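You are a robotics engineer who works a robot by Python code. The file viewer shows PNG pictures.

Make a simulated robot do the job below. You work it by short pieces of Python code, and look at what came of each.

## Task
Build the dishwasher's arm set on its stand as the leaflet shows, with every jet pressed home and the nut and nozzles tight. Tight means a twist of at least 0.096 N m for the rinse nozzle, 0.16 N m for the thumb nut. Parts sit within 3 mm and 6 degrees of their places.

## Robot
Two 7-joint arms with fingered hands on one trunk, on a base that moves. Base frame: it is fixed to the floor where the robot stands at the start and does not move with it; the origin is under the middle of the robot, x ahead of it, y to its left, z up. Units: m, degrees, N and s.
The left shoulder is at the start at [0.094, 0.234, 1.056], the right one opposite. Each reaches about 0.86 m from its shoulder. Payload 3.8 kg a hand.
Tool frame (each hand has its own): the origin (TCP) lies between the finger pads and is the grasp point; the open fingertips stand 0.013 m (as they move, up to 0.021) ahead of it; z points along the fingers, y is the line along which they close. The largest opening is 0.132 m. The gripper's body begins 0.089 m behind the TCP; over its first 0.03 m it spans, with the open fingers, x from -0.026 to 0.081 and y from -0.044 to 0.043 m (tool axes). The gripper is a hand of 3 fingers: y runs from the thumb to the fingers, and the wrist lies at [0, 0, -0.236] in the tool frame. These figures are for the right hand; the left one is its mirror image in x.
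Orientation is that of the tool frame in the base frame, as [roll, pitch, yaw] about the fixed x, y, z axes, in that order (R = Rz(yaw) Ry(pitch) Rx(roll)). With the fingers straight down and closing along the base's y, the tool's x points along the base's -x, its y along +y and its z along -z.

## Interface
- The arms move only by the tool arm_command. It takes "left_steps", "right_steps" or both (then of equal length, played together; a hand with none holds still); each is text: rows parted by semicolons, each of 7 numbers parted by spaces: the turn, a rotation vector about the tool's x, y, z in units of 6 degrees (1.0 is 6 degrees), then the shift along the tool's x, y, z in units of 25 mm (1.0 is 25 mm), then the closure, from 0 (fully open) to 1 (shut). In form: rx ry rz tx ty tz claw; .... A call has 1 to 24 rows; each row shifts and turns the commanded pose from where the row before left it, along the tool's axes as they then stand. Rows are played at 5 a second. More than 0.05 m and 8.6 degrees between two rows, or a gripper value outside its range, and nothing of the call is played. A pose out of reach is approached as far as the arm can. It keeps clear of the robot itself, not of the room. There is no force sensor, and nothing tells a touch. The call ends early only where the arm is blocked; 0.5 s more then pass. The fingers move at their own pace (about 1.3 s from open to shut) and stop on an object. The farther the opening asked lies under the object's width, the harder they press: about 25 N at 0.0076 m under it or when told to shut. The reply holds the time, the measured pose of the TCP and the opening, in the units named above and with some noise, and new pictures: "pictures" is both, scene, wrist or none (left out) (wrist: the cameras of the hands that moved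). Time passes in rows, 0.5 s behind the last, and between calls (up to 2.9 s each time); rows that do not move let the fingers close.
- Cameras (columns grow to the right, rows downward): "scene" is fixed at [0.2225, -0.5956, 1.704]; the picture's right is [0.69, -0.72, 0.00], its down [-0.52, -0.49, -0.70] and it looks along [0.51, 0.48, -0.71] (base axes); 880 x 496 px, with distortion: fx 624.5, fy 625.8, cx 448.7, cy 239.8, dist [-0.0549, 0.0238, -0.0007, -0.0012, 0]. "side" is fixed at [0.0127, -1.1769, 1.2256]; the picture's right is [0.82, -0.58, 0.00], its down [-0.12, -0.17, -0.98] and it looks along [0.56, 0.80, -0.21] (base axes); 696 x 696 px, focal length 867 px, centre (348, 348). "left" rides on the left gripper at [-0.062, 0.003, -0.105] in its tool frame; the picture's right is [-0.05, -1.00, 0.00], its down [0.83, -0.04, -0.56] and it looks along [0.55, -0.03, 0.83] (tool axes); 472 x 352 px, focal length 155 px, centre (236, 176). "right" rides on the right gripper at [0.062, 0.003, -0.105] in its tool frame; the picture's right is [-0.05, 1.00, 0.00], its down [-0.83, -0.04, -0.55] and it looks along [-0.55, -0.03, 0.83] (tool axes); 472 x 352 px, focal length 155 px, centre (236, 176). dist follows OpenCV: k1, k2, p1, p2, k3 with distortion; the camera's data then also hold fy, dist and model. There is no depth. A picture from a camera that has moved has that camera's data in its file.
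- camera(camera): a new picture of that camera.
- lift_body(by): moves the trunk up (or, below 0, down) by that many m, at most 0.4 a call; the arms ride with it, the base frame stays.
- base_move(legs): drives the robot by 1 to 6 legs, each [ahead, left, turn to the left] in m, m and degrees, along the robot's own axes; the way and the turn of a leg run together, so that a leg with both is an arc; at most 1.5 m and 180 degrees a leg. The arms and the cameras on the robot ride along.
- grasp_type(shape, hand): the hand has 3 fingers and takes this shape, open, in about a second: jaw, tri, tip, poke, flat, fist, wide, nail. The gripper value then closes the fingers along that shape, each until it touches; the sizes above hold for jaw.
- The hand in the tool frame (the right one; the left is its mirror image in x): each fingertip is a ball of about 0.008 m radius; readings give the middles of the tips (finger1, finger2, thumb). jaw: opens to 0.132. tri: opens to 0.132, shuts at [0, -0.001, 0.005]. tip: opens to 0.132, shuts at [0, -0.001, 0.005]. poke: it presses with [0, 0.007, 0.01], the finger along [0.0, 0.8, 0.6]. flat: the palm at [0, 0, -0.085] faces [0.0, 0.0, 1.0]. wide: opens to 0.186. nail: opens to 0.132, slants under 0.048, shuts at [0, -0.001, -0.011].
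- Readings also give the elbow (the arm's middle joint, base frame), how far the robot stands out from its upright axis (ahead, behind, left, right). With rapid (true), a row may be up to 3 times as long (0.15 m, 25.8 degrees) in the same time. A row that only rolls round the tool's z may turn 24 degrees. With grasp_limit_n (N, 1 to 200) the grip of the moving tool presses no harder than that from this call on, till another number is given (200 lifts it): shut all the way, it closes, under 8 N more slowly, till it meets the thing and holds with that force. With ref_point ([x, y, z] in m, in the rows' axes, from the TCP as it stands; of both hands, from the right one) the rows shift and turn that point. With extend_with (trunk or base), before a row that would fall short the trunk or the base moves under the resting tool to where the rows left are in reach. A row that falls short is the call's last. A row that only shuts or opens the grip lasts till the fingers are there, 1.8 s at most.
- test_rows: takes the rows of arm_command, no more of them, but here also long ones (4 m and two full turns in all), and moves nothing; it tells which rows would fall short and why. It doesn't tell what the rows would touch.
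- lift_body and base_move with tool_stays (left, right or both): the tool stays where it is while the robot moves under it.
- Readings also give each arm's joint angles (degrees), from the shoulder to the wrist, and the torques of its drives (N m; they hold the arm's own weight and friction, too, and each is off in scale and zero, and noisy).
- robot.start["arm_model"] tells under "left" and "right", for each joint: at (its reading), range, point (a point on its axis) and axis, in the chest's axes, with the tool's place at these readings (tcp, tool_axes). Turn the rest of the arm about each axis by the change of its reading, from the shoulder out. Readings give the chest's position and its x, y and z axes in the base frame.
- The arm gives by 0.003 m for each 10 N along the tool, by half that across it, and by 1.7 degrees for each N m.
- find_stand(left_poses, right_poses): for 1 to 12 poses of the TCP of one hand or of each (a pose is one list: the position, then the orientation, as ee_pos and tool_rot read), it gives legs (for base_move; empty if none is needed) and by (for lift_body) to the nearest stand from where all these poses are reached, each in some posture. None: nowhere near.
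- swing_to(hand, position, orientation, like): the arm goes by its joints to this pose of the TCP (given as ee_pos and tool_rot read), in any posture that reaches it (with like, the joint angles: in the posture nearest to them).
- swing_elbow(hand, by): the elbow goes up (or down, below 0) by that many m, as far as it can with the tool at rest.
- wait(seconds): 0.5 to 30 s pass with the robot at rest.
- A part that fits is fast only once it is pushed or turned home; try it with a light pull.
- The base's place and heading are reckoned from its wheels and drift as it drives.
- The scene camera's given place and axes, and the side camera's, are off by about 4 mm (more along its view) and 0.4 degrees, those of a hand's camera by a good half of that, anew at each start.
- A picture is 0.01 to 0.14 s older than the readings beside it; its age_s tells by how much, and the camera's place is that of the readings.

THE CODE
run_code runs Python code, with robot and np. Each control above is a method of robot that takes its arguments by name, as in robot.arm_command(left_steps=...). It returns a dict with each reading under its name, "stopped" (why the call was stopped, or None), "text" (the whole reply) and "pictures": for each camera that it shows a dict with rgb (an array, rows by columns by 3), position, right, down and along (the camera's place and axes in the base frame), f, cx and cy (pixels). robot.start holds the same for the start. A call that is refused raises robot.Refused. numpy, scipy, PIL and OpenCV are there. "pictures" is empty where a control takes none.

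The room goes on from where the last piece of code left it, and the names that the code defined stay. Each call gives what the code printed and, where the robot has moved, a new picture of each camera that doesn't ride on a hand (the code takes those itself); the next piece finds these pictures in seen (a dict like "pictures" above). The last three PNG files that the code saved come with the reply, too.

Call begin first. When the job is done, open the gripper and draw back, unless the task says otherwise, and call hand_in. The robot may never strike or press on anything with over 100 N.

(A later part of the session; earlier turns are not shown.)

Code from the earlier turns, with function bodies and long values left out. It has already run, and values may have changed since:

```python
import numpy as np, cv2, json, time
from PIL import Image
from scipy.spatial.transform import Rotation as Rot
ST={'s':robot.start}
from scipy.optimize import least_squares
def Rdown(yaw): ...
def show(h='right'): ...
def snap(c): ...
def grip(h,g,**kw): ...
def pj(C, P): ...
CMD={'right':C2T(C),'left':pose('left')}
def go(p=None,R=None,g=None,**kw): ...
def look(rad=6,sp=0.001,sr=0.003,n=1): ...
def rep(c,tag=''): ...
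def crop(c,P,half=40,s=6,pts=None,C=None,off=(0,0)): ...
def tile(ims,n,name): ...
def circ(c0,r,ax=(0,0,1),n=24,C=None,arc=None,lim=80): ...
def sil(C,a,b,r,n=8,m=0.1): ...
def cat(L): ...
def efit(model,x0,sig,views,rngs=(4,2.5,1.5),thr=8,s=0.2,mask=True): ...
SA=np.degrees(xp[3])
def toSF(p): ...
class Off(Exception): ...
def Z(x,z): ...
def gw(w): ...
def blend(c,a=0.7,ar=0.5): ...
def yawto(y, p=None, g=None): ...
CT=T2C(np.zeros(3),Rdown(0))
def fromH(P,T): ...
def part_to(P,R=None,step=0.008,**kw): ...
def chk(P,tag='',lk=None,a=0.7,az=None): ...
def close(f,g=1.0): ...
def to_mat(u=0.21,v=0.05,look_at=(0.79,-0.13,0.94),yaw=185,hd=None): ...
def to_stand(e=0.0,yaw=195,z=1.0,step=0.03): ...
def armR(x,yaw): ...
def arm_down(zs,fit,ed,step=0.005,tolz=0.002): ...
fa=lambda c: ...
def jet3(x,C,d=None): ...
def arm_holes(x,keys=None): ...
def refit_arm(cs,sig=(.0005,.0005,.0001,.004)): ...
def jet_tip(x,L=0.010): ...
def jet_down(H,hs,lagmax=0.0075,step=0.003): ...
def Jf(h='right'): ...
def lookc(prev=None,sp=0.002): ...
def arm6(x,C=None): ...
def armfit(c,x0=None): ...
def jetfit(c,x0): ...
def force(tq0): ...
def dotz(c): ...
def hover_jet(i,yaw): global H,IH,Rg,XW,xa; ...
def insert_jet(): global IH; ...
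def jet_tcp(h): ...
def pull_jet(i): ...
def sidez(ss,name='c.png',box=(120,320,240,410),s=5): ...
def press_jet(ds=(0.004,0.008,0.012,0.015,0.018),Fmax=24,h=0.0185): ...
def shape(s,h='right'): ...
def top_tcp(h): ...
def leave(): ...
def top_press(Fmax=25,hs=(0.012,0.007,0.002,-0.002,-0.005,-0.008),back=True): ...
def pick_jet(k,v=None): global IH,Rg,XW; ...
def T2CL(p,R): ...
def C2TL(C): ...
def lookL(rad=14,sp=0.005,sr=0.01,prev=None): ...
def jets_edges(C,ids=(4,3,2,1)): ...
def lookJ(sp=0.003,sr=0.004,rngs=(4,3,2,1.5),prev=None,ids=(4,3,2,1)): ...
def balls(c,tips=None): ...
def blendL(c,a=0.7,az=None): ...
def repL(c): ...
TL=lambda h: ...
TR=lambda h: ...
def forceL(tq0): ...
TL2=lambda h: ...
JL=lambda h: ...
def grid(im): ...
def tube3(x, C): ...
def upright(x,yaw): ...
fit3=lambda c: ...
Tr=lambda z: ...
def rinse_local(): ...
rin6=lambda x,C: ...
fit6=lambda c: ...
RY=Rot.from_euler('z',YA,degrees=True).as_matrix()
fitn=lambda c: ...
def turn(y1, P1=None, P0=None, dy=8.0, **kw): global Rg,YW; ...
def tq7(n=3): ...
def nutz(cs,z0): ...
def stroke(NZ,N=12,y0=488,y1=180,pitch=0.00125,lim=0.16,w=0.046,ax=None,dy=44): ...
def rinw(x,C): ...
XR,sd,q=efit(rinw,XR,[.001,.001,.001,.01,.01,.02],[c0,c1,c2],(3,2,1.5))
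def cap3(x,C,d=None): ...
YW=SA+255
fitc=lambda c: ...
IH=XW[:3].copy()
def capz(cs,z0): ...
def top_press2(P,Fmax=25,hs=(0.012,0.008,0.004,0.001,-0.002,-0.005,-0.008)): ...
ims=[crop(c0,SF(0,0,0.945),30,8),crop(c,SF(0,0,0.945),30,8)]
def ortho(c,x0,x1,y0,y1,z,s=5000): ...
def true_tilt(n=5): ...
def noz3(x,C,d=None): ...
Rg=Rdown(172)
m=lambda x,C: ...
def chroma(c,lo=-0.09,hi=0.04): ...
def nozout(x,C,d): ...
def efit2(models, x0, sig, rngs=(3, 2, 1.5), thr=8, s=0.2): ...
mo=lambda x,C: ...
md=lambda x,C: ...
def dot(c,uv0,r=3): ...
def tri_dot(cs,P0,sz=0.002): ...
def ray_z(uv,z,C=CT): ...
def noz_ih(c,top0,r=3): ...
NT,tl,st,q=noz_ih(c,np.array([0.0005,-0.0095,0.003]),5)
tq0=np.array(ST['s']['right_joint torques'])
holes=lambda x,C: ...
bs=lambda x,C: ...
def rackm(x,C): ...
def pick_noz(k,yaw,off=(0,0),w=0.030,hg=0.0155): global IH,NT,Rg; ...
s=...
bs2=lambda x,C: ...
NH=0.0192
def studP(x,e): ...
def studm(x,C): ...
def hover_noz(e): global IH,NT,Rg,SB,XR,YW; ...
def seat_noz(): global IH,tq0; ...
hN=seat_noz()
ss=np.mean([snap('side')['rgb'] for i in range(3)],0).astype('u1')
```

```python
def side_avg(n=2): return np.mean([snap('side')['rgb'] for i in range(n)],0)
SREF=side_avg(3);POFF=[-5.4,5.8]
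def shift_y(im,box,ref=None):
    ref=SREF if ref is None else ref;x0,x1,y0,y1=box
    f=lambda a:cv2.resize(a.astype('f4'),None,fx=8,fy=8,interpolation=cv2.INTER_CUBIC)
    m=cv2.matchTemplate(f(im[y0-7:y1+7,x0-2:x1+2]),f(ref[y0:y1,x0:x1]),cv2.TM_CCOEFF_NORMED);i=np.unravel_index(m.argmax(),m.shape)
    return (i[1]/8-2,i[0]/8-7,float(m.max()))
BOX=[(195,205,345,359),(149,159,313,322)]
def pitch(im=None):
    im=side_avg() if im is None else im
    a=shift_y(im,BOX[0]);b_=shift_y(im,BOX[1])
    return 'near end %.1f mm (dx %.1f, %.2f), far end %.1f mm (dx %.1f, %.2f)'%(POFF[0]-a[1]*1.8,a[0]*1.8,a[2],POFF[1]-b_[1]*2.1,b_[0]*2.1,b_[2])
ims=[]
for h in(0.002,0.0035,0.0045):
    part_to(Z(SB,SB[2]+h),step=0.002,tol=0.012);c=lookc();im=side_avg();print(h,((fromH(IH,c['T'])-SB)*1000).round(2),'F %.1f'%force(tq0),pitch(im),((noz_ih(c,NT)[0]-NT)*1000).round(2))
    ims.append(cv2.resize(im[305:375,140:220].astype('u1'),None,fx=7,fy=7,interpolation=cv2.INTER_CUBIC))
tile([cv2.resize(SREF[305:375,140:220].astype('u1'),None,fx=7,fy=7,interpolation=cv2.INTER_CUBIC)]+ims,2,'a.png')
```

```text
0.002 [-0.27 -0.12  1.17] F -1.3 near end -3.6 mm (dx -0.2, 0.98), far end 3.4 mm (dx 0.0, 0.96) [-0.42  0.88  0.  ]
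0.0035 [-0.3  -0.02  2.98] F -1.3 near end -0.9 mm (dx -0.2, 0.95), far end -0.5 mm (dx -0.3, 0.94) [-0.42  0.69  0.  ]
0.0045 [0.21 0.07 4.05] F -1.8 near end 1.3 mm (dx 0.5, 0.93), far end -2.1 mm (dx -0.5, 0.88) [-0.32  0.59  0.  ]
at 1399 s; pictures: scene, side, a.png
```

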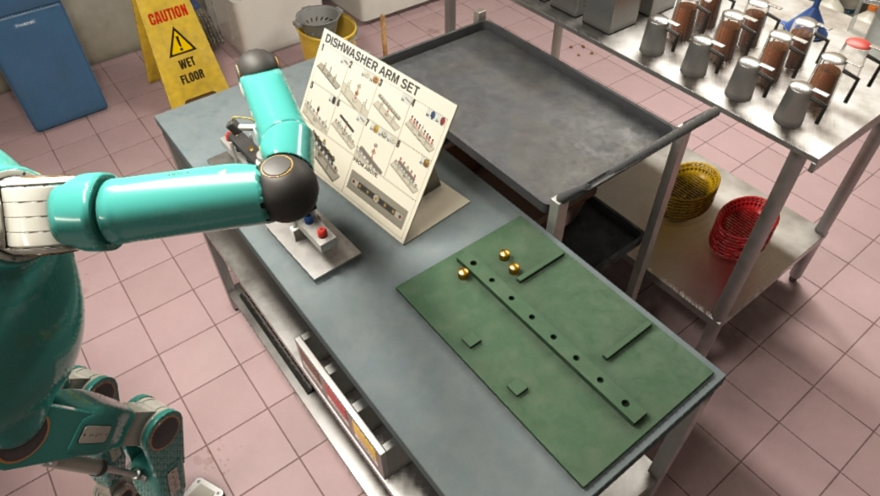

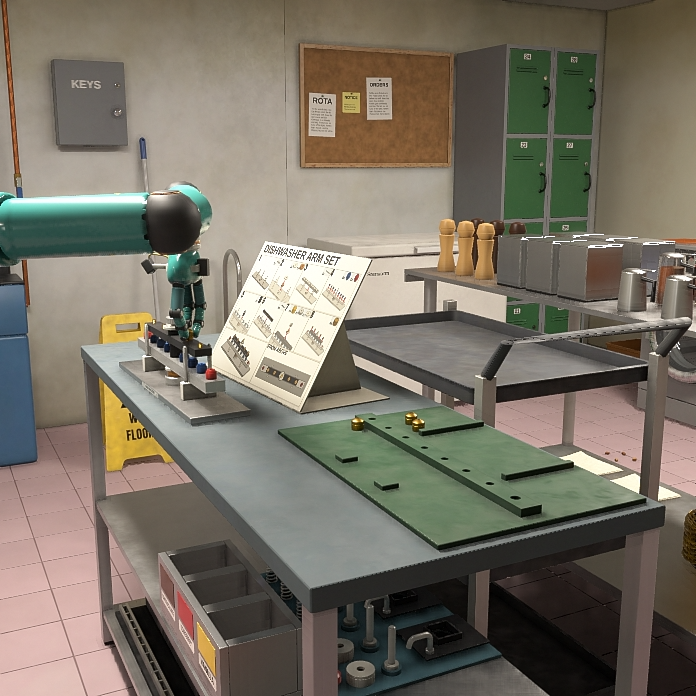

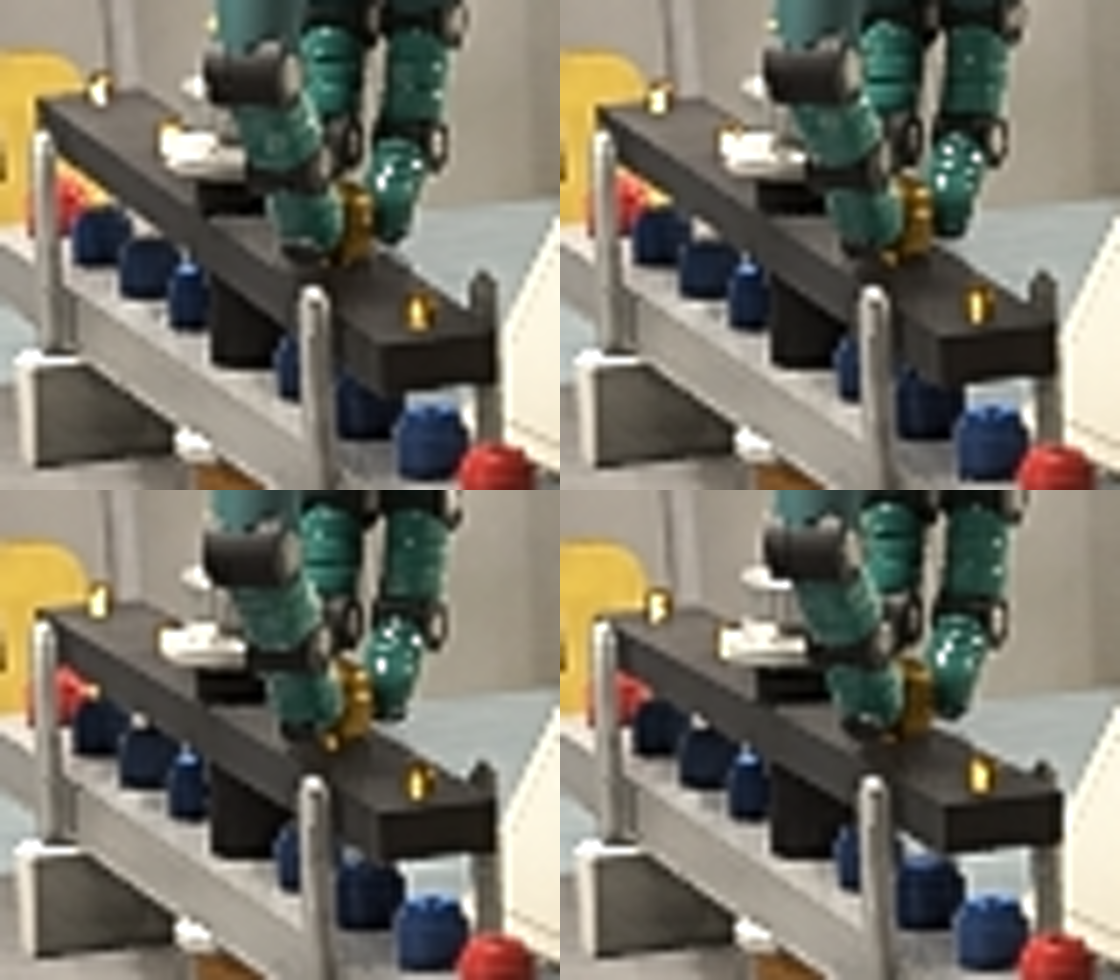

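```python
BZ=0.9002;RUN=-0.065;PIT=0.001
def noz_turn(h,dy=32,lim=0.075):
    # screw from the present yaw as far as joint 7 allows; h: height of the nozzle's base over the bar
    y0=YW;y1=YW-(162-ST['s']['right_joint angles'][6]);log=[];tq=np.array(ST['s']['right_joint torques']);hit=False
    while YW>y1+1:
        y=max(YW-dy,y1);turn(y,Z(SB,BZ+max(0,h-PIT*(y0-y)/360)),tol=0.012);t=ST['s']['right_joint torques'][6]
        if t-RUN>lim: t=tq7(2)
        log.append('%d:%.2f/%.1f'%(YW,t-RUN,force(tq)))
        if t-RUN>lim: hit=True;break
    print('  ',' '.join(log));return hit,h-PIT*(y0-YW)/360
SB[2]=BZ;IH[:2]=noz_ih(c,NT)[0][:2];hN=0.0032
part_to(Z(SB,BZ+hN),step=0.001,tol=0.012);hit,hN=noz_turn(hN);c=lookc();print(hit,hN,((fromH(IH,c['T'])-SB)*1000).round(2),pitch(),c['tips'])
im0=crop(c,(0,0,-0.008),30,9,None,C=CT)
grip('right',gw(0.027));c1=look();im=side_avg();print(pitch(im))
tile([im0,crop(c1,(0,0,-0.008),30,9,None,C=CT),cv2.resize(im[305:375,140:220].astype('u1'),None,fx=7,fy=7,interpolation=cv2.INTER_CUBIC)],3,'a.png')
```

```text
460:-0.01/0.1 428:-0.08/-0.9 396:-0.02/-0.4 364:-0.02/-0.1 332:-0.01/-0.2 300:-0.11/-0.9 268:-0.08/-1.9 236:-0.01/-1.4 204:-0.01/-0.1 175:-0.11/-0.0
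False 0.0023183333333333337 [0.07 0.13 2.91] near end 1.6 mm (dx 0.5, 0.93), far end -1.6 mm (dx 0.3, 0.86) [[0.0113, 0.0123, 0.0051], [-0.0124, 0.0126, 0.0054], [0.0003, -0.0143, 0.0034]]
near end -1.4 mm (dx 0.7, 0.95), far end 0.8 mm (dx 0.3, 0.92)
Traceback (most recent call last):
  File "code134", line 15, in <module>
    tile([im0,crop(c1,(0,0,-0.008),30,9,None,C=CT),cv2.resize(im[305:375,140:220].astype('u1'),None,fx=7,fy=7,interpolation=cv2.INTER_CUBIC)],3,'a.png')
    ~~~~^^^^^^^^^^^^^^^^^^^^^^^^^^^^^^^^^^^^^^^^^^^^^^^^^^^^^^^^^^^^^^^^^^^^^^^^^^^^^^^^^^^^^^^^^^^^^^^^^^^^^^^^^^^^^^^^^^^^^^^^^^^^^^^^^^^^^^^^^^^^^^^^
  File "code21", line 22, in tile
    Image.fromarray(np.vstack([np.hstack(ims[i:i+n]) for i in range(0,len(ims),n)])).save(name)
                               ~~~~~~~~~^^^^^^^^^^^^
ValueError: all the input array dimensions except for the concatenation axis must match exactly, but along dimension 0, the array at index 0 has size 540 and the array at index 2 has size 490
at 1412 s; pictures: scene, side
```

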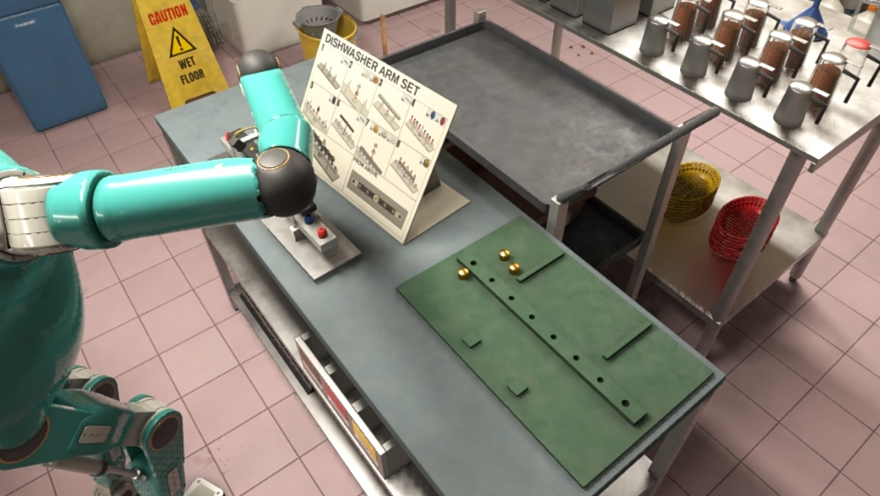

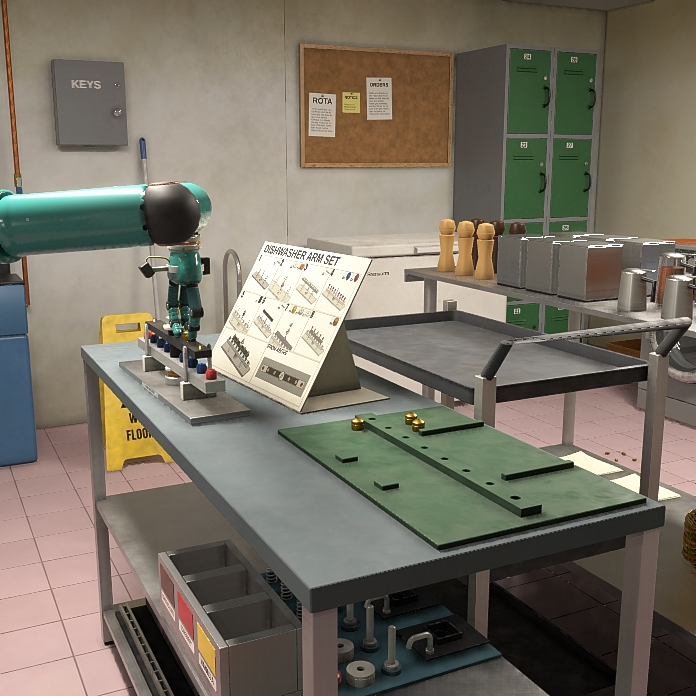

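```python
def tile(ims,n,name):
    h=max(i.shape[0] for i in ims);w=max(i.shape[1] for i in ims);ims=[np.pad(i.astype('u1'),((0,h-i.shape[0]),(0,w-i.shape[1]),(0,0))) for i in ims]
    while len(ims)%n: ims.append(np.zeros((h,w,3),'u1'))
    Image.fromarray(np.vstack([np.hstack(ims[i:i+n]) for i in range(0,len(ims),n)])).save(name)
def sidecrop(im=None,k=6):
    im=side_avg() if im is None else im;return cv2.resize(im[298:378,138:222].astype('u1'),None,fx=k,fy=k,interpolation=cv2.INTER_CUBIC)
def find_noz(cs,P0):
    P=np.array(P0,float)
    for r in(5,2.5):
        U=[dot(c,pj(c['C'],P)[0],r) for c in cs]
        P=least_squares(lambda P:np.r_[np.concatenate([(pj(c['C'],P)[0]-u[0])/0.4 for c,u in zip(cs,U)]),(P-P0)/np.array([.0015,.0015,.004])],P,loss='soft_l1',x_scale=0.001).x
    res=max(np.linalg.norm(pj(c['C'],P)[0]-u[0]) for c,u in zip(cs,U));return P,res,[round(u[1],2) for u in U]
IHN=np.array([-0.0004,-0.0026,-0.0155])
def regrip(h,N=14,y0=None,lift=0.008):
    global IH
    IH=IHN.copy();zl=BZ+h+lift;part_to(Z(SB,zl),step=0.004);cs=[]
    y0=YW+(ST['s']['right_joint angles'][6]+156) if y0 is None else y0
    for y in [v for v in(200,255,435) if YW+5<v<y0-5]+[y0]:
        turn(y,Z(SB,zl));c=look()
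        if c['n']>14: cs.append(c)
    P,res,st=find_noz(cs,Z(SB,BZ+h+NH));d=P-Z(SB,BZ+h+NH);print(' nozzle off its level place',(d*1000).round(2),'res %.2f'%res,st,[c['n'] for c in cs])
    if res>1.5 or np.abs(d[:2]).max()>0.004 or abs(d[2])>0.008: tile([crop(c,P,25,8,[P]) for c in cs],4,'a.png');raise Off('nozzle not found')
    c=cs[-1]
    if c['n']>20 and c['cmd'] is CMD['right']: p,R=CMD['right'];CMD['right']=(p+0.35*(c['T'][0]-p),R)
    part_to(P-[0,0,NH],step=0.003);close(N);c=lookc()
    t,_,st,_=noz_ih(c,IHN+[0,0,NH],4);print(' ih',(t*1000).round(2),st,'hand err',((c['T'][0]-CMD['right'][0])*1000).round(2),c['n'])
    if np.linalg.norm(t[:2]-IHN[:2])<0.002: IH[:2]=0.5*(t[:2]+IHN[:2])
    part_to(Z(SB,BZ+h),step=0.002,tol=0.012);return c
ims=[]
for k in range(5):
    c=regrip(hN);ims.append(crop(c,(0,0,-0.008),30,6,None,C=CT));hit,hN=noz_turn(hN);print(hit,round(hN*1000,2),pitch())
    if hit: break
    grip('right',gw(0.027));hN=max(hN,0.0003)
c=lookc();tile(ims+[crop(c,(0,0,-0.008),30,6,None,C=CT),sidecrop()],4,'a.png')
```

```text
nozzle off its level place [ 0.21 -0.65 -0.23] res 0.51 [-0.28, -0.17, -0.14, -0.2] [54, 34, 31, 45]
closed 0.0119 [[0.0124, 0.0133, 0.0051], [-0.0114, 0.0145, 0.0054], [-0.0001, -0.013, 0.0037]]
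 ih [-0.35 -3.68  3.7 ] -0.21 hand err [-0.51 -0.28  0.71] 40
   460:-0.08/-0.3 428:-0.01/0.2 396:0.01/-0.0 364:-0.01/0.9 332:-0.01/-0.3 300:-0.01/-1.0 268:-0.08/0.7 236:-0.07/0.3 204:-0.08/-0.7 175:-0.08/0.1
False 1.44 near end 0.9 mm (dx -0.7, 0.94), far end -1.6 mm (dx 1.6, 0.89)
 nozzle off its level place [ 0.31 -0.63 -0.03] res 0.51 [-0.26, -0.18, -0.17, -0.2] [53, 35, 31, 45]
closed 0.0122 [[0.0116, 0.0119, 0.0048], [-0.0119, 0.0143, 0.0055], [0.0, -0.0136, 0.0027]]
 ih [-0.31 -2.83  3.7 ] -0.22 hand err [-0.77  0.07  0.76] 39
   460:-0.01/0.7 428:-0.11/0.6 396:-0.10/-0.5 364:0.01/-1.0 332:-0.08/-0.7 300:-0.01/-0.5 268:-0.01/-0.9 236:-0.01/0.4 204:-0.01/0.6 175:-0.04/0.8
False 0.56 near end 2.5 mm (dx -1.1, 0.92), far end -2.6 mm (dx 1.8, 0.93)
 nozzle off its level place [ 0.05 -0.54 -0.41] res 0.57 [-0.28, -0.16, -0.14, -0.22] [52, 34, 31, 45]
closed 0.0117 [[0.0122, 0.0128, 0.0053], [-0.012, 0.013, 0.0048], [-0.0002, -0.0141, 0.0026]]
 ih [ 0.7 -2.6  3.7] -0.2 hand err [-0.45  0.1   1.12] 38
   460:-0.08/0.2 428:-0.11/-0.4 396:-0.02/-1.2 364:-0.04/-1.9 332:0.07/0.3 300:0.15/0.3
True 0.02 near end 1.1 mm (dx -2.7, 0.93), far end -1.0 mm (dx 1.8, 0.93)
at 1489 s; pictures: scene, side
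```

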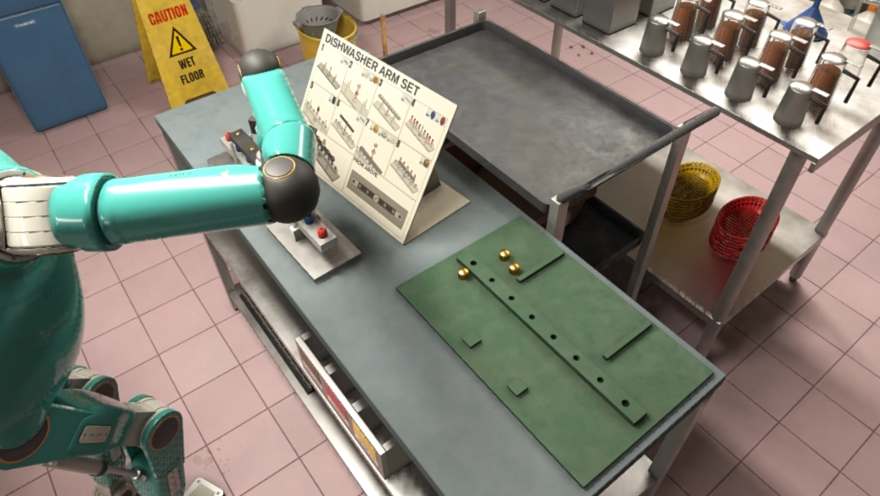

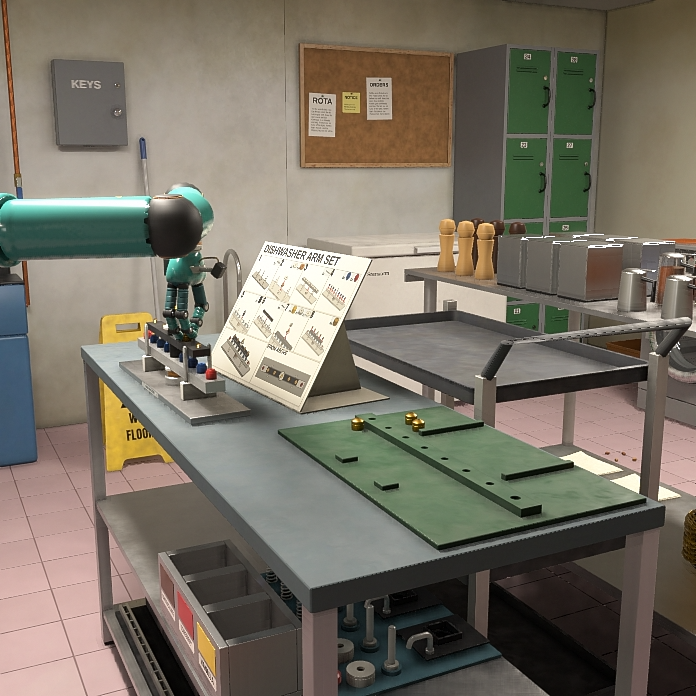

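```python
def tighten(target=0.2,N=22,st=4,nmax=12):
    close(N);log=[]
    for k in range(nmax):
        if ST['s']['right_joint angles'][6]>165: print('joint 7 at its end');break
        turn(YW-st,tol=0.012);t=tq7(3)-RUN;log.append('%d:%.2f'%(YW,t))
        if t>target: break
    print('  twist',' '.join(log),ST['s']['right_fingertips']);return t
t=tighten();c=lookc();im0=crop(c,(0,0,-0.008),30,7,None,C=CT)
grip('right',gw(0.027));print('rest',tq7(3)-RUN);go(CMD['right'][0]+[0,0,0.02],step=0.004);go(Z(CMD['right'][0],0.995),step=0.012);c=look();im=side_avg(3);print(pitch(im))
tile([im0,crop(c,Z(SB,0.91),40,6),sidecrop(im,7)],3,'a.png')
```

```text
closed 0.0098 [[0.0116, 0.0058, 0.0033], [-0.0116, 0.0155, 0.0053], [0.0001, -0.0116, 0.0023]]
  twist 296:0.11 292:0.14 288:0.20 284:0.20 [[0.0116, 0.0041, 0.0025], [-0.0119, 0.0158, 0.0051], [0.0001, -0.0116, 0.0023]]
rest -0.08833333333333335
near end -5.0 mm (dx -1.6, 0.95), far end 5.3 mm (dx 1.8, 0.92)
at 1502 s; pictures: scene, side, a.png
```

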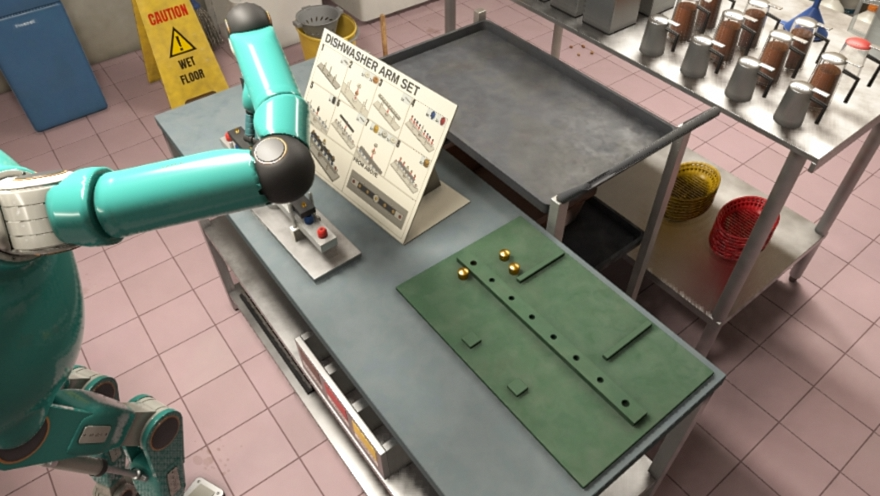

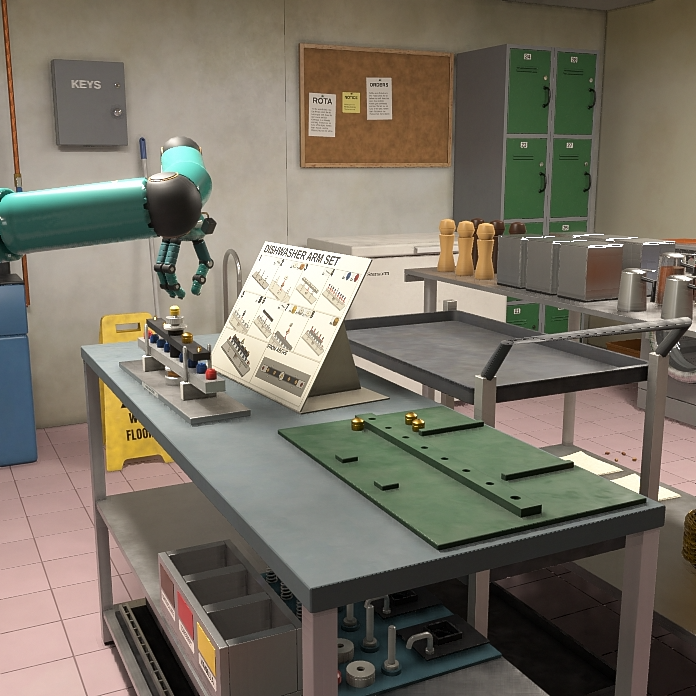

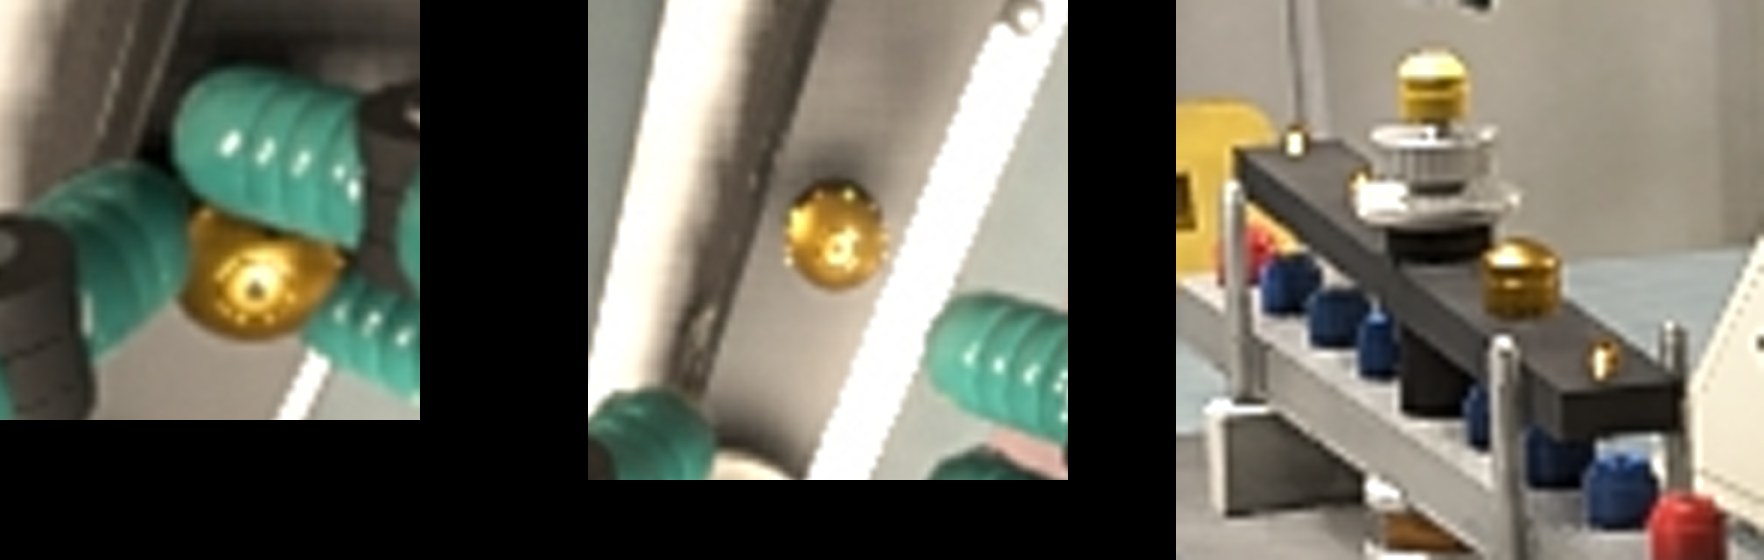

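```python
def end_row(im):
    g=im[350:366,203:208].mean((1,2));i=int(np.argmin(g[2:11]))+2;lo=g[i];hi=g[i:i+7].max();th=lo+0.4*(hi-lo)
    while i<15 and g[i+1]<th: i+=1
    return 350+i+(th-g[i])/(g[i+1]-g[i])
ER0=end_row(im)-5.1/1.8;print(end_row(im),end_row(SREF),ER0)
def near_end(im=None): return -(end_row(side_avg() if im is None else im)-ER0)*1.8
to_mat(0.21,0.07);pick_noz('n2',215)
```

```text
359.3835737704918 359.5548914211997 356.5502404371585
matfix 4.5 -1.5 score 311 next 187
(197, 0.139)
fix [-0.4 -0.3  0.6] 0.19
 [ 903.47 -104.87  875.2 ] [   0.13   -0.29 -144.95] n (71, 0.069) cam-cmd [-1.07  1.36  0.2 ] [-0.29 -0.13  0.05]
 [ 905.44 -106.51  845.43] [  -0.06    0.14 -145.02] n (61, 0.069) cam-cmd [ 0.89 -0.29  0.43] [ 0.14  0.06 -0.02]
 [ 903.88 -106.4   828.99] [  -0.07    0.23 -145.02] n (62, 0.101) cam-cmd [-0.67 -0.17 -0.01] [ 0.23  0.07 -0.02]
nozzle [-0.31  0.31 -0.  ] [ 0.05 -0.09 -0.04  0.09] [-0.24, -0.26]
F 0.1 [ 903.67 -106.19  815.1 ] [  -0.05    0.32 -145.06] n (55, 0.099) cam-cmd [-0.57 -0.28 -0.16] [ 0.2   0.01 -0.05]
F 0.7 [ 903.95 -106.6   811.35] [  -0.06    0.31 -145.08] n (56, 0.117) cam-cmd [-0.29 -0.68  0.1 ] [ 0.2   0.02 -0.07]
before [-0.63 -3.01  3.59] [-0.5  -3.11  3.59] [ 0.0131 -0.0132] -0.28 (12, 0.055)
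closed 0.0107 [[0.0118, 0.011, 0.0052], [-0.0121, 0.0132, 0.0046], [0.0003, -0.013, 0.0044]]
ih [-1.38 -2.59  3.75] [-0.0133 -0.0029] -0.26 (6, 0.019)
ih [-1.49 -2.59  3.75] [-0.0217  0.0073] -0.26 (9, 0.074) [[0.0118, 0.011, 0.0052], [-0.0121, 0.0132, 0.0046], [0.0003, -0.013, 0.0044]] 0.0107
at 1521 s; pictures: scene, side, a.png
```

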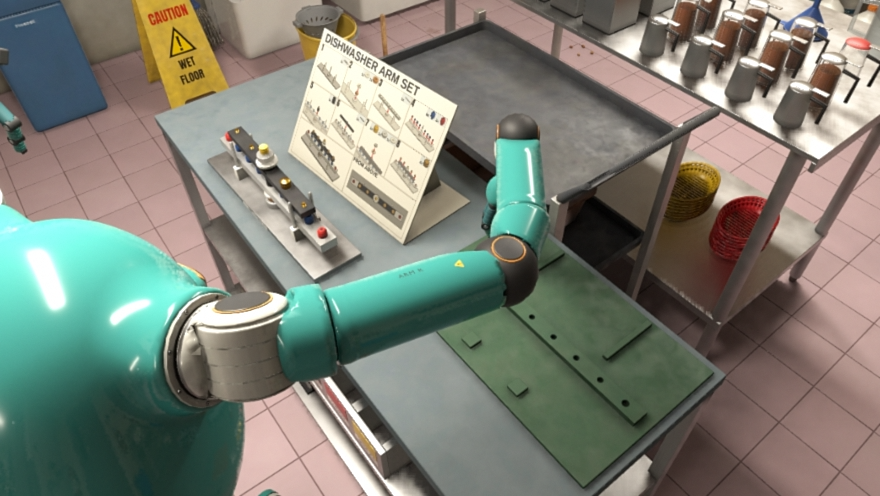

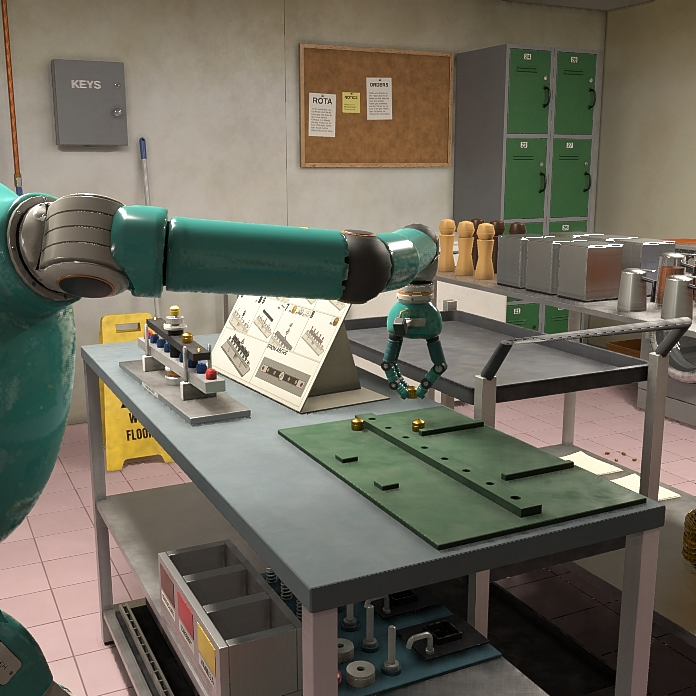

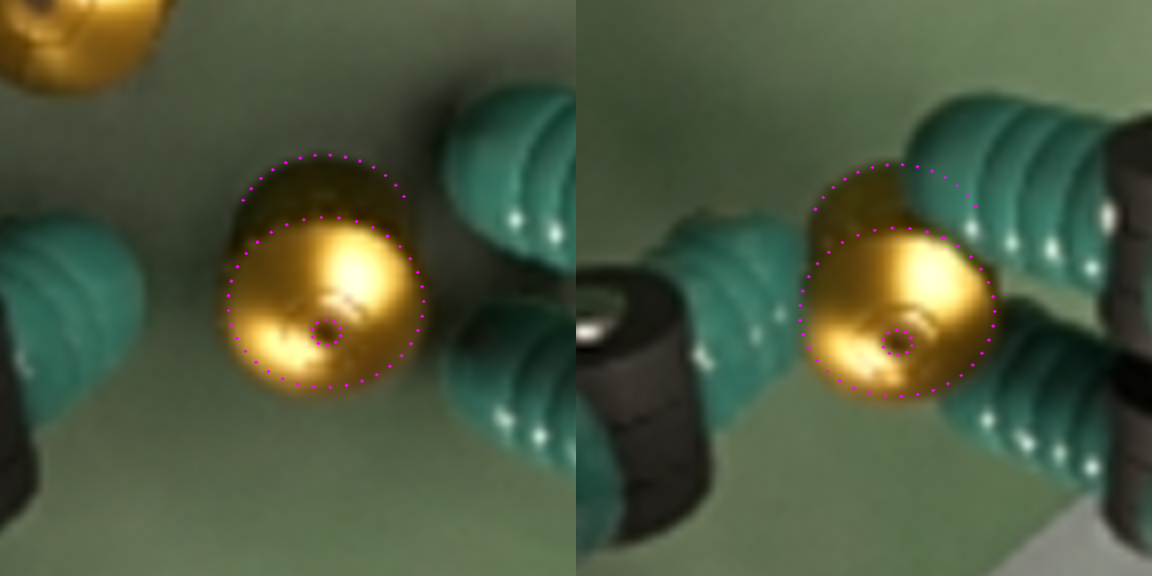

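```python
def hover_noz(e):
    global YW,Rg,NT,IH,XR,SB
    ne=near_end();XR[4]=-ne/160.;XR[2]=BZ;print('near end %.1f'%ne)
    to_stand(0.6*e,195);SB=studP(XR,e);YW=SA+262;Rg=Rdown(YW);yawto(YW,Z(SB,1.0));cs=[];ts=[]
    c=look();print(c['n']);
    if c['n']>20: blend(c,0.8,0.7)
    zh=SB[2]+0.04
    part_to(Z(SB,zh+0.012),step=0.02);c=look();rep(c)
    if c['n']>12: blend(c,0.6,0.5);cs.append(c)
    ts.append(noz_ih(c,NT));part_to(Z(SB,zh),step=0.01)
    ye=YW+(ST['s']['right_joint angles'][6]+156)
    for y in([200] if e>0 else [])+[SA+262,SA+442,ye]:
        if abs(y-YW)>1: turn(y,Z(SB,zh))
        c=look();rep(c);ts.append(noz_ih(c,NT))
        if c['n']>12: cs.append(c);blend(c,0.25,0.25)
    for t in ts: print('  ih',(t[0]*1000).round(2),t[1].round(3),t[2],t[3])
    NT=np.median([t[0] for t in ts[-3:]],0);tl=np.median([t[1] for t in ts],0);IH=NT-NH*np.r_[0.5*tl,1]
    XR,sd,q=efit(rinw,XR,[.0005,.0005,.0003,.01,.006,.02],cs,(4,3,2,1.5));print('bar',(toSF(XR[:3])*1000).round(2),np.degrees(XR[3:]).round(2),q);SB=studP(XR,e)
    x,sd,q=efit(studm,np.r_[SB,0.003,0.003],[.001,.001,.0005,.0003,.0003],cs,(2,1.5));print('stud',((x[:3]-SB)*1000).round(2),x[3:],q);SB=(SB+x[:3])/2;print('stud at',(toSF(SB)*1000).round(2))
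    tile([crop(c,SB+[0,0,0.015],36,5,np.vstack([studm(np.r_[SB,x[3:]],c['C'])[0]])) for c in cs],5,'a.png');show()
hover_noz(0.075)
```

```text
near end 4.5
n 71
fix [-3.6 -2.1  0.3] 0.4
47
 [700.57 424.06 966.01] [   0.03    0.07 -104.49] n 34 cam-cmd [ 0.02 -0.19  0.45] [ 0.07 -0.03  0.  ]
 [697.96 422.75 952.92] [  -0.01   -0.21 -159.91] n 51 cam-cmd [ 0.06 -0.64 -0.63] [-0.21  0.01  0.09]
 [700.51 424.1  953.56] [   0.04   -0.05 -104.28] n 31 cam-cmd [-0.03 -0.14  0.01] [-0.05 -0.04  0.21]
 [696.03 428.76 953.  ] [ 0.14  0.12 75.62] n 48 cam-cmd [-0.25  0.34 -0.55] [ 0.12 -0.14  0.11]
 [695.43 425.55 952.98] [  0.    -0.1  139.37] n 47 cam-cmd [-0.17  0.21 -0.57] [-0.1  -0.    0.16]
  ih [-2.03 -2.18  3.75] [-0.023  0.037] -0.18 (8, 0.148)
  ih [-1.7  -2.39  3.75] [-0.019  0.015] -0.25 (6, 0.122)
  ih [-1.63 -1.05  3.75] [0.02  0.072] -0.19 (7, 0.1)
  ih [-1.79 -2.    3.75] [0.007 0.032] -0.14 (8, 0.072)
  ih [-1.7  -2.29  3.75] [-0.036  0.045] -0.22 (8, 0.063)
bar [  0.03  -0.12 899.51] [ 1.38  0.93 -1.38] (269, 0.4)
stud [-0.13 -0.12  2.06] [0.0028 0.0024] (87, 0.34)
stud at [  1.76  74.78 901.78]
right [0.6771, 0.4782, 0.9542] [-179.9, 0.1, 146.0] open 0.0095 q [85.9, 73.1, -48.2, 107.4, -86.9, 101.4, -155.4] elb [0.6021, 0.1981, 1.1286]
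at 1544 s; pictures: scene, side, a.png
```

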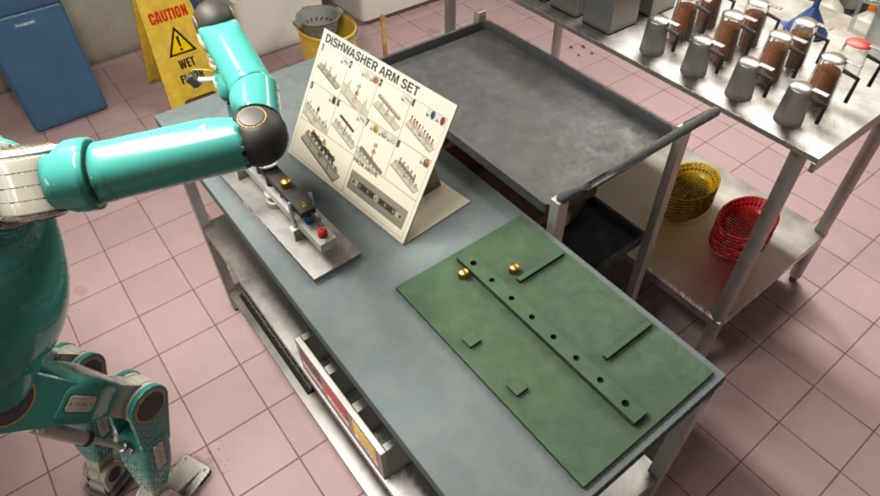

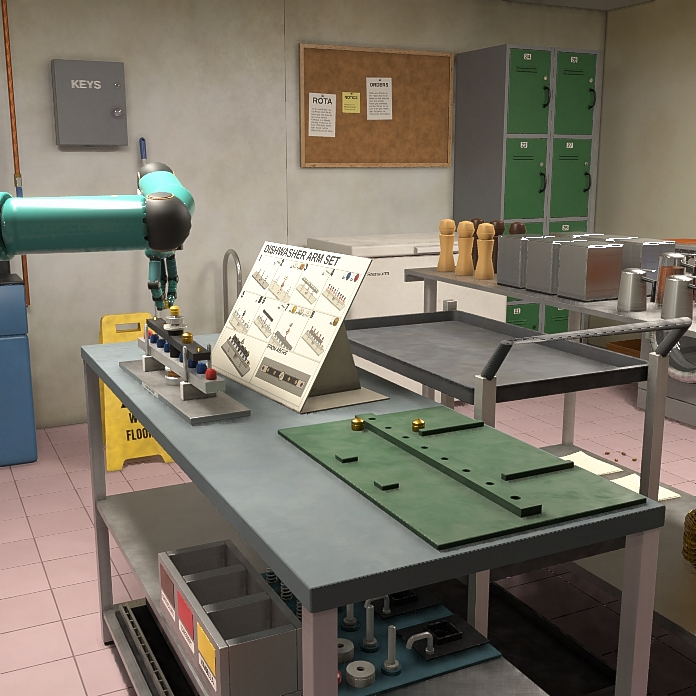

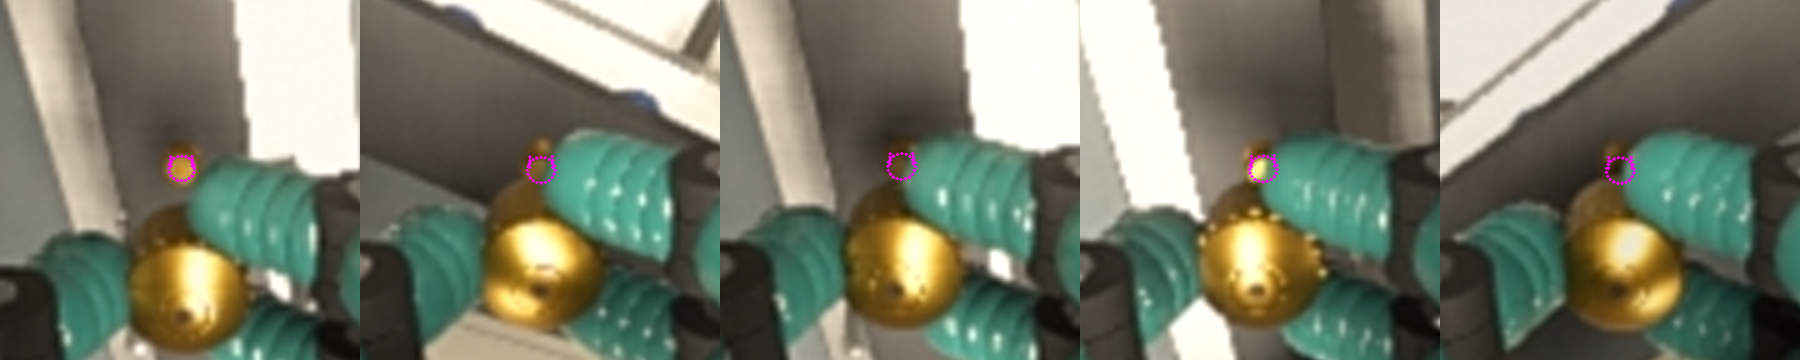

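```python
im=side_avg(3);print(im[348:366,203:208].mean((1,2)).round());print(SREF[348:366,203:208].mean((1,2)).round())
def end_row(im):
    g=im[350:366,203:208].mean((1,2));lo=g[:13].min();i=max(np.where(g[:14]<lo+18)[0]);hi=g[i:i+4].max();th=lo+0.4*(hi-lo)
    while i<14 and g[i+1]<th: i+=1
    return 350+i+(th-g[i])/(g[i+1]-g[i])
print(end_row(im),end_row(SREF),near_end(im),pitch(im))
def measure_stud(e,ne=None):
    global NT,IH,XR,SB
    ne=near_end() if ne is None else ne;XR[4]=-ne/160.;XR[2]=BZ;print('near end %.1f'%ne);SB=studP(XR,e);zh=SB[2]+0.052;cs=[];ts=[]
    ye=YW+(ST['s']['right_joint angles'][6]+156);part_to(Z(SB,zh),step=0.02)
    for y in[200,SA+262,SA+442,ye]:
        if abs(y-YW)>1: turn(y,Z(SB,zh))
        c=look();rep(c);ts.append(noz_ih(c,NT))
        if c['n']>12: blend(c,0.5 if not cs else 0.25,0.3);cs.append(c)
    for t in ts: print('  ih',(t[0]*1000).round(2),t[1].round(3),t[2],t[3])
    NT=np.median([t[0] for t in ts],0);tl=np.median([t[1] for t in ts],0);IH=NT-NH*np.r_[0.5*tl,1]
    XR,sd,q=efit(rinw,XR,[.0005,.0005,.0003,.01,.004,.02],cs,(4,3,2,1.5));print('bar',(toSF(XR[:3])*1000).round(2),np.degrees(XR[3:]).round(2),q);SB=studP(XR,e)
    x,sd,q=efit(studm,np.r_[SB,0.003,0.003],[.001,.001,.0005,.0002,.0002],cs,(2,1.5));print('stud',((x[:3]-SB)*1000).round(2),x[3:],q);SB=(SB+x[:3])/2;print('stud at',(toSF(SB)*1000).round(2),'IH',(IH*1000).round(2))
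    tile([crop(c,SB+[0,0,0.018],36,6,np.vstack([studm(np.r_[SB,x[3:]],c['C'])[0][::2]])) for c in cs],4,'a.png');show()
measure_stud(0.075,-5.0)
```

```text
[117.  82.  71.  74.  61.  24.  28.  28.  28.  29.  25.  28. 138. 138. 147. 150. 113.  93.]
[100.  63.  60.  60.  60.  28.  27.  29.  29.  29.  25.  27. 130. 166. 173. 171. 127. 113.]
359.40902834008097 359.5548914211997 -5.1458182252604505 near end -5.0 mm (dx -1.8, 0.96), far end 5.0 mm (dx 1.8, 0.91)
near end -5.0
 [697.65 422.8  970.07] [   0.29   -0.07 -160.07] n 55 cam-cmd [-0.72 -0.61  0.06] [-0.07 -0.29 -0.07]
 [700.24 424.   969.96] [  -0.15   -0.14 -104.33] n 36 cam-cmd [-0.65 -0.09 -0.05] [-0.14  0.15  0.15]
 [697.43 428.76 969.7 ] [ 0.04 -0.   75.87] n 54 cam-cmd [ 0.35  0.56 -0.32] [-0.   -0.04  0.36]
 [696.73 425.44 969.53] [  0.05   0.12 139.78] n 54 cam-cmd [ 0.42  0.12 -0.49] [ 0.12 -0.05 -0.03]
  ih [-1.27 -2.79  3.75] [-0.004  0.045] -0.26 (8, 0.123)
  ih [-1.49 -2.59  3.75] [0.02  0.034] -0.19 (8, 0.028)
  ih [-1.51 -2.97  3.75] [0.015 0.025] -0.16 (7, 0.065)
  ih [-1.5  -2.78  3.75] [-0.023  0.041] -0.23 (8, 0.181)
bar [  0.09  -0.13 900.02] [ 1.29  2.05 -1.31] (312, 0.221)
stud [-0.09 -0.39  0.63] [0.003  0.0028] (112, 0.226)
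stud at [  1.74  74.6  903.04] IH [ -1.54  -3.14 -15.45]
right [0.6788, 0.477, 0.97] [179.9, 0.1, 146.2] open 0.0088 q [88.2, 73.5, -47.4, 106.7, -85.2, 103.2, -155.8] elb [0.6022, 0.1974, 1.1331]
at 1562 s; pictures: scene, side, a.png
```

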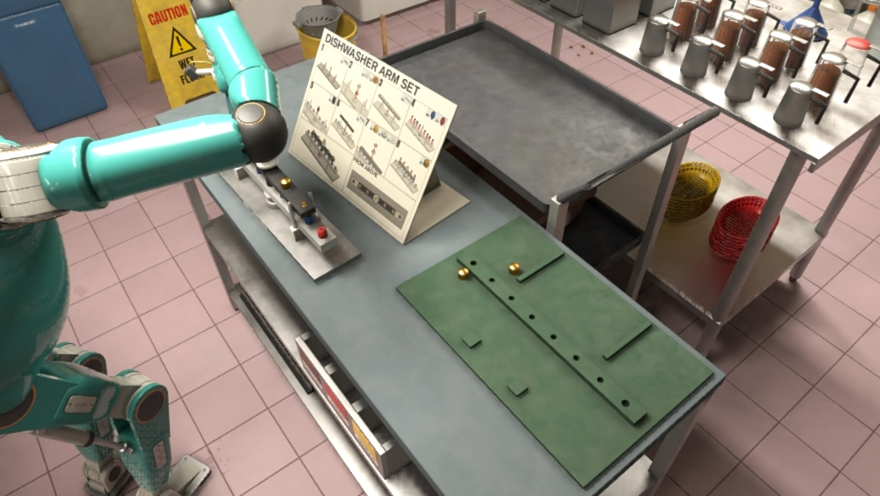

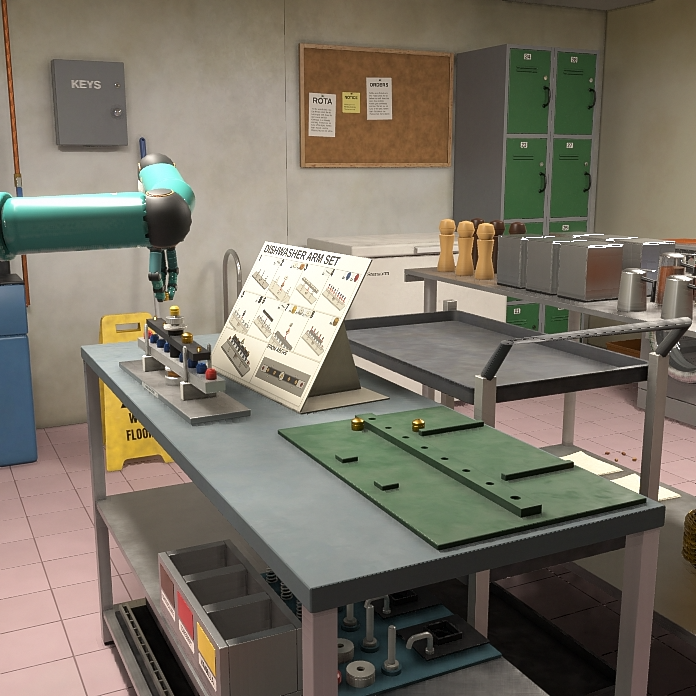

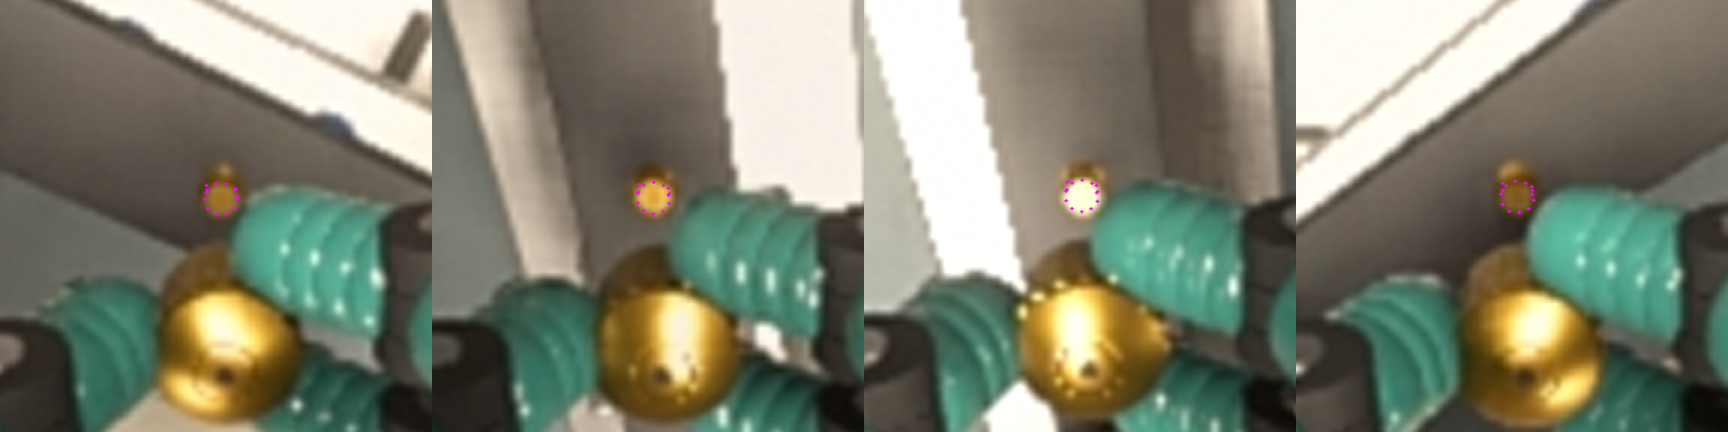

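```python
def seat_noz(e):
    global tq0,IH,SB
    for z,a in((0.02,0.5),(0.0115,0.3)):
        part_to(SB+[0,0,z],step=0.006);c=chk(SB+[0,0,z],z,a=a)
    t0=noz_ih(c,NT)[0];tq0=np.array(ST['s']['right_joint torques']);ims=[];zend=min(BZ+0.0032,SB[2]+0.0032)-0.0012*abs(e)/0.075
    for z in list(np.arange(SB[2]+0.009,zend+0.0005,-0.0015))+[zend]:
        P=Z(SB,z);part_to(P,step=0.002,tol=0.012);c=lookc(c);t=noz_ih(c,t0)[0];er=fromH(IH,c['T'])-P;F=force(tq0);ne=near_end(side_avg(1))
        h=z+er[2]-(BZ-ne*1e-3*e/0.16)
        print('z %.1f'%((z-BZ)*1000),(er*1000).round(2),'n',c['n'],'F %.1f'%F,'ih',((t-t0)*1000).round(2)[:2],'near end %.1f'%ne,'base over bar %.1f'%(h*1000))
        ims.append(crop(c,(0,0,-0.008),30,6,None,C=CT))
        if F>3 or np.linalg.norm((t-t0)[:2])>0.0015: break
    tile(ims[-7:]+[sidecrop(k=4)],4,'a.png');return h,t
hN,t=seat_noz(0.075)
```

```text
0.02 part err [-0.51 -0.32  0.26] tilt [0.09 0.07] n 40 open 0.0088 tq [12.76, 5.17, 5.08, -0.3, -0.04, 0.0, -0.15]
0.0115 part err [ 0.3   0.49 -0.06] tilt [0.01 0.1 ] n 38 open 0.0088 tq [12.94, 4.83, 5.05, -0.55, -0.08, 0.03, -0.14]
z 11.8 [-0.14 -0.02  0.95] n 36 F 0.9 ih [0. 0.] near end -5.2 base over bar 10.4
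z 10.3 [-0.16 -0.16  0.26] n 38 F 0.7 ih [0. 0.] near end -5.3 base over bar 8.1
z 8.8 [-0.21 -0.09  0.56] n 38 F 0.8 ih [0. 0.] near end -5.7 base over bar 6.7
z 7.3 [-0.3  -0.02  0.33] n 38 F 1.0 ih [0.  0.1] near end -5.3 base over bar 5.2
z 5.8 [-0.31 -0.16  0.18] n 37 F 1.0 ih [-0.11  0.01] near end -3.4 base over bar 4.4
z 4.3 [-0.2  -0.18  0.22] n 37 F 0.7 ih [-0.44  0.12] near end -3.6 base over bar 2.9
z 2.8 [-0.22 -0.14  0.54] n 36 F 1.7 ih [-0.34  0.02] near end -1.8 base over bar 2.6
z 2.0 [-0.43  0.04  0.4 ] n 35 F 1.8 ih [-0.35 -0.17] near end -0.0 base over bar 2.4
at 1568 s; pictures: scene, side, a.png
```

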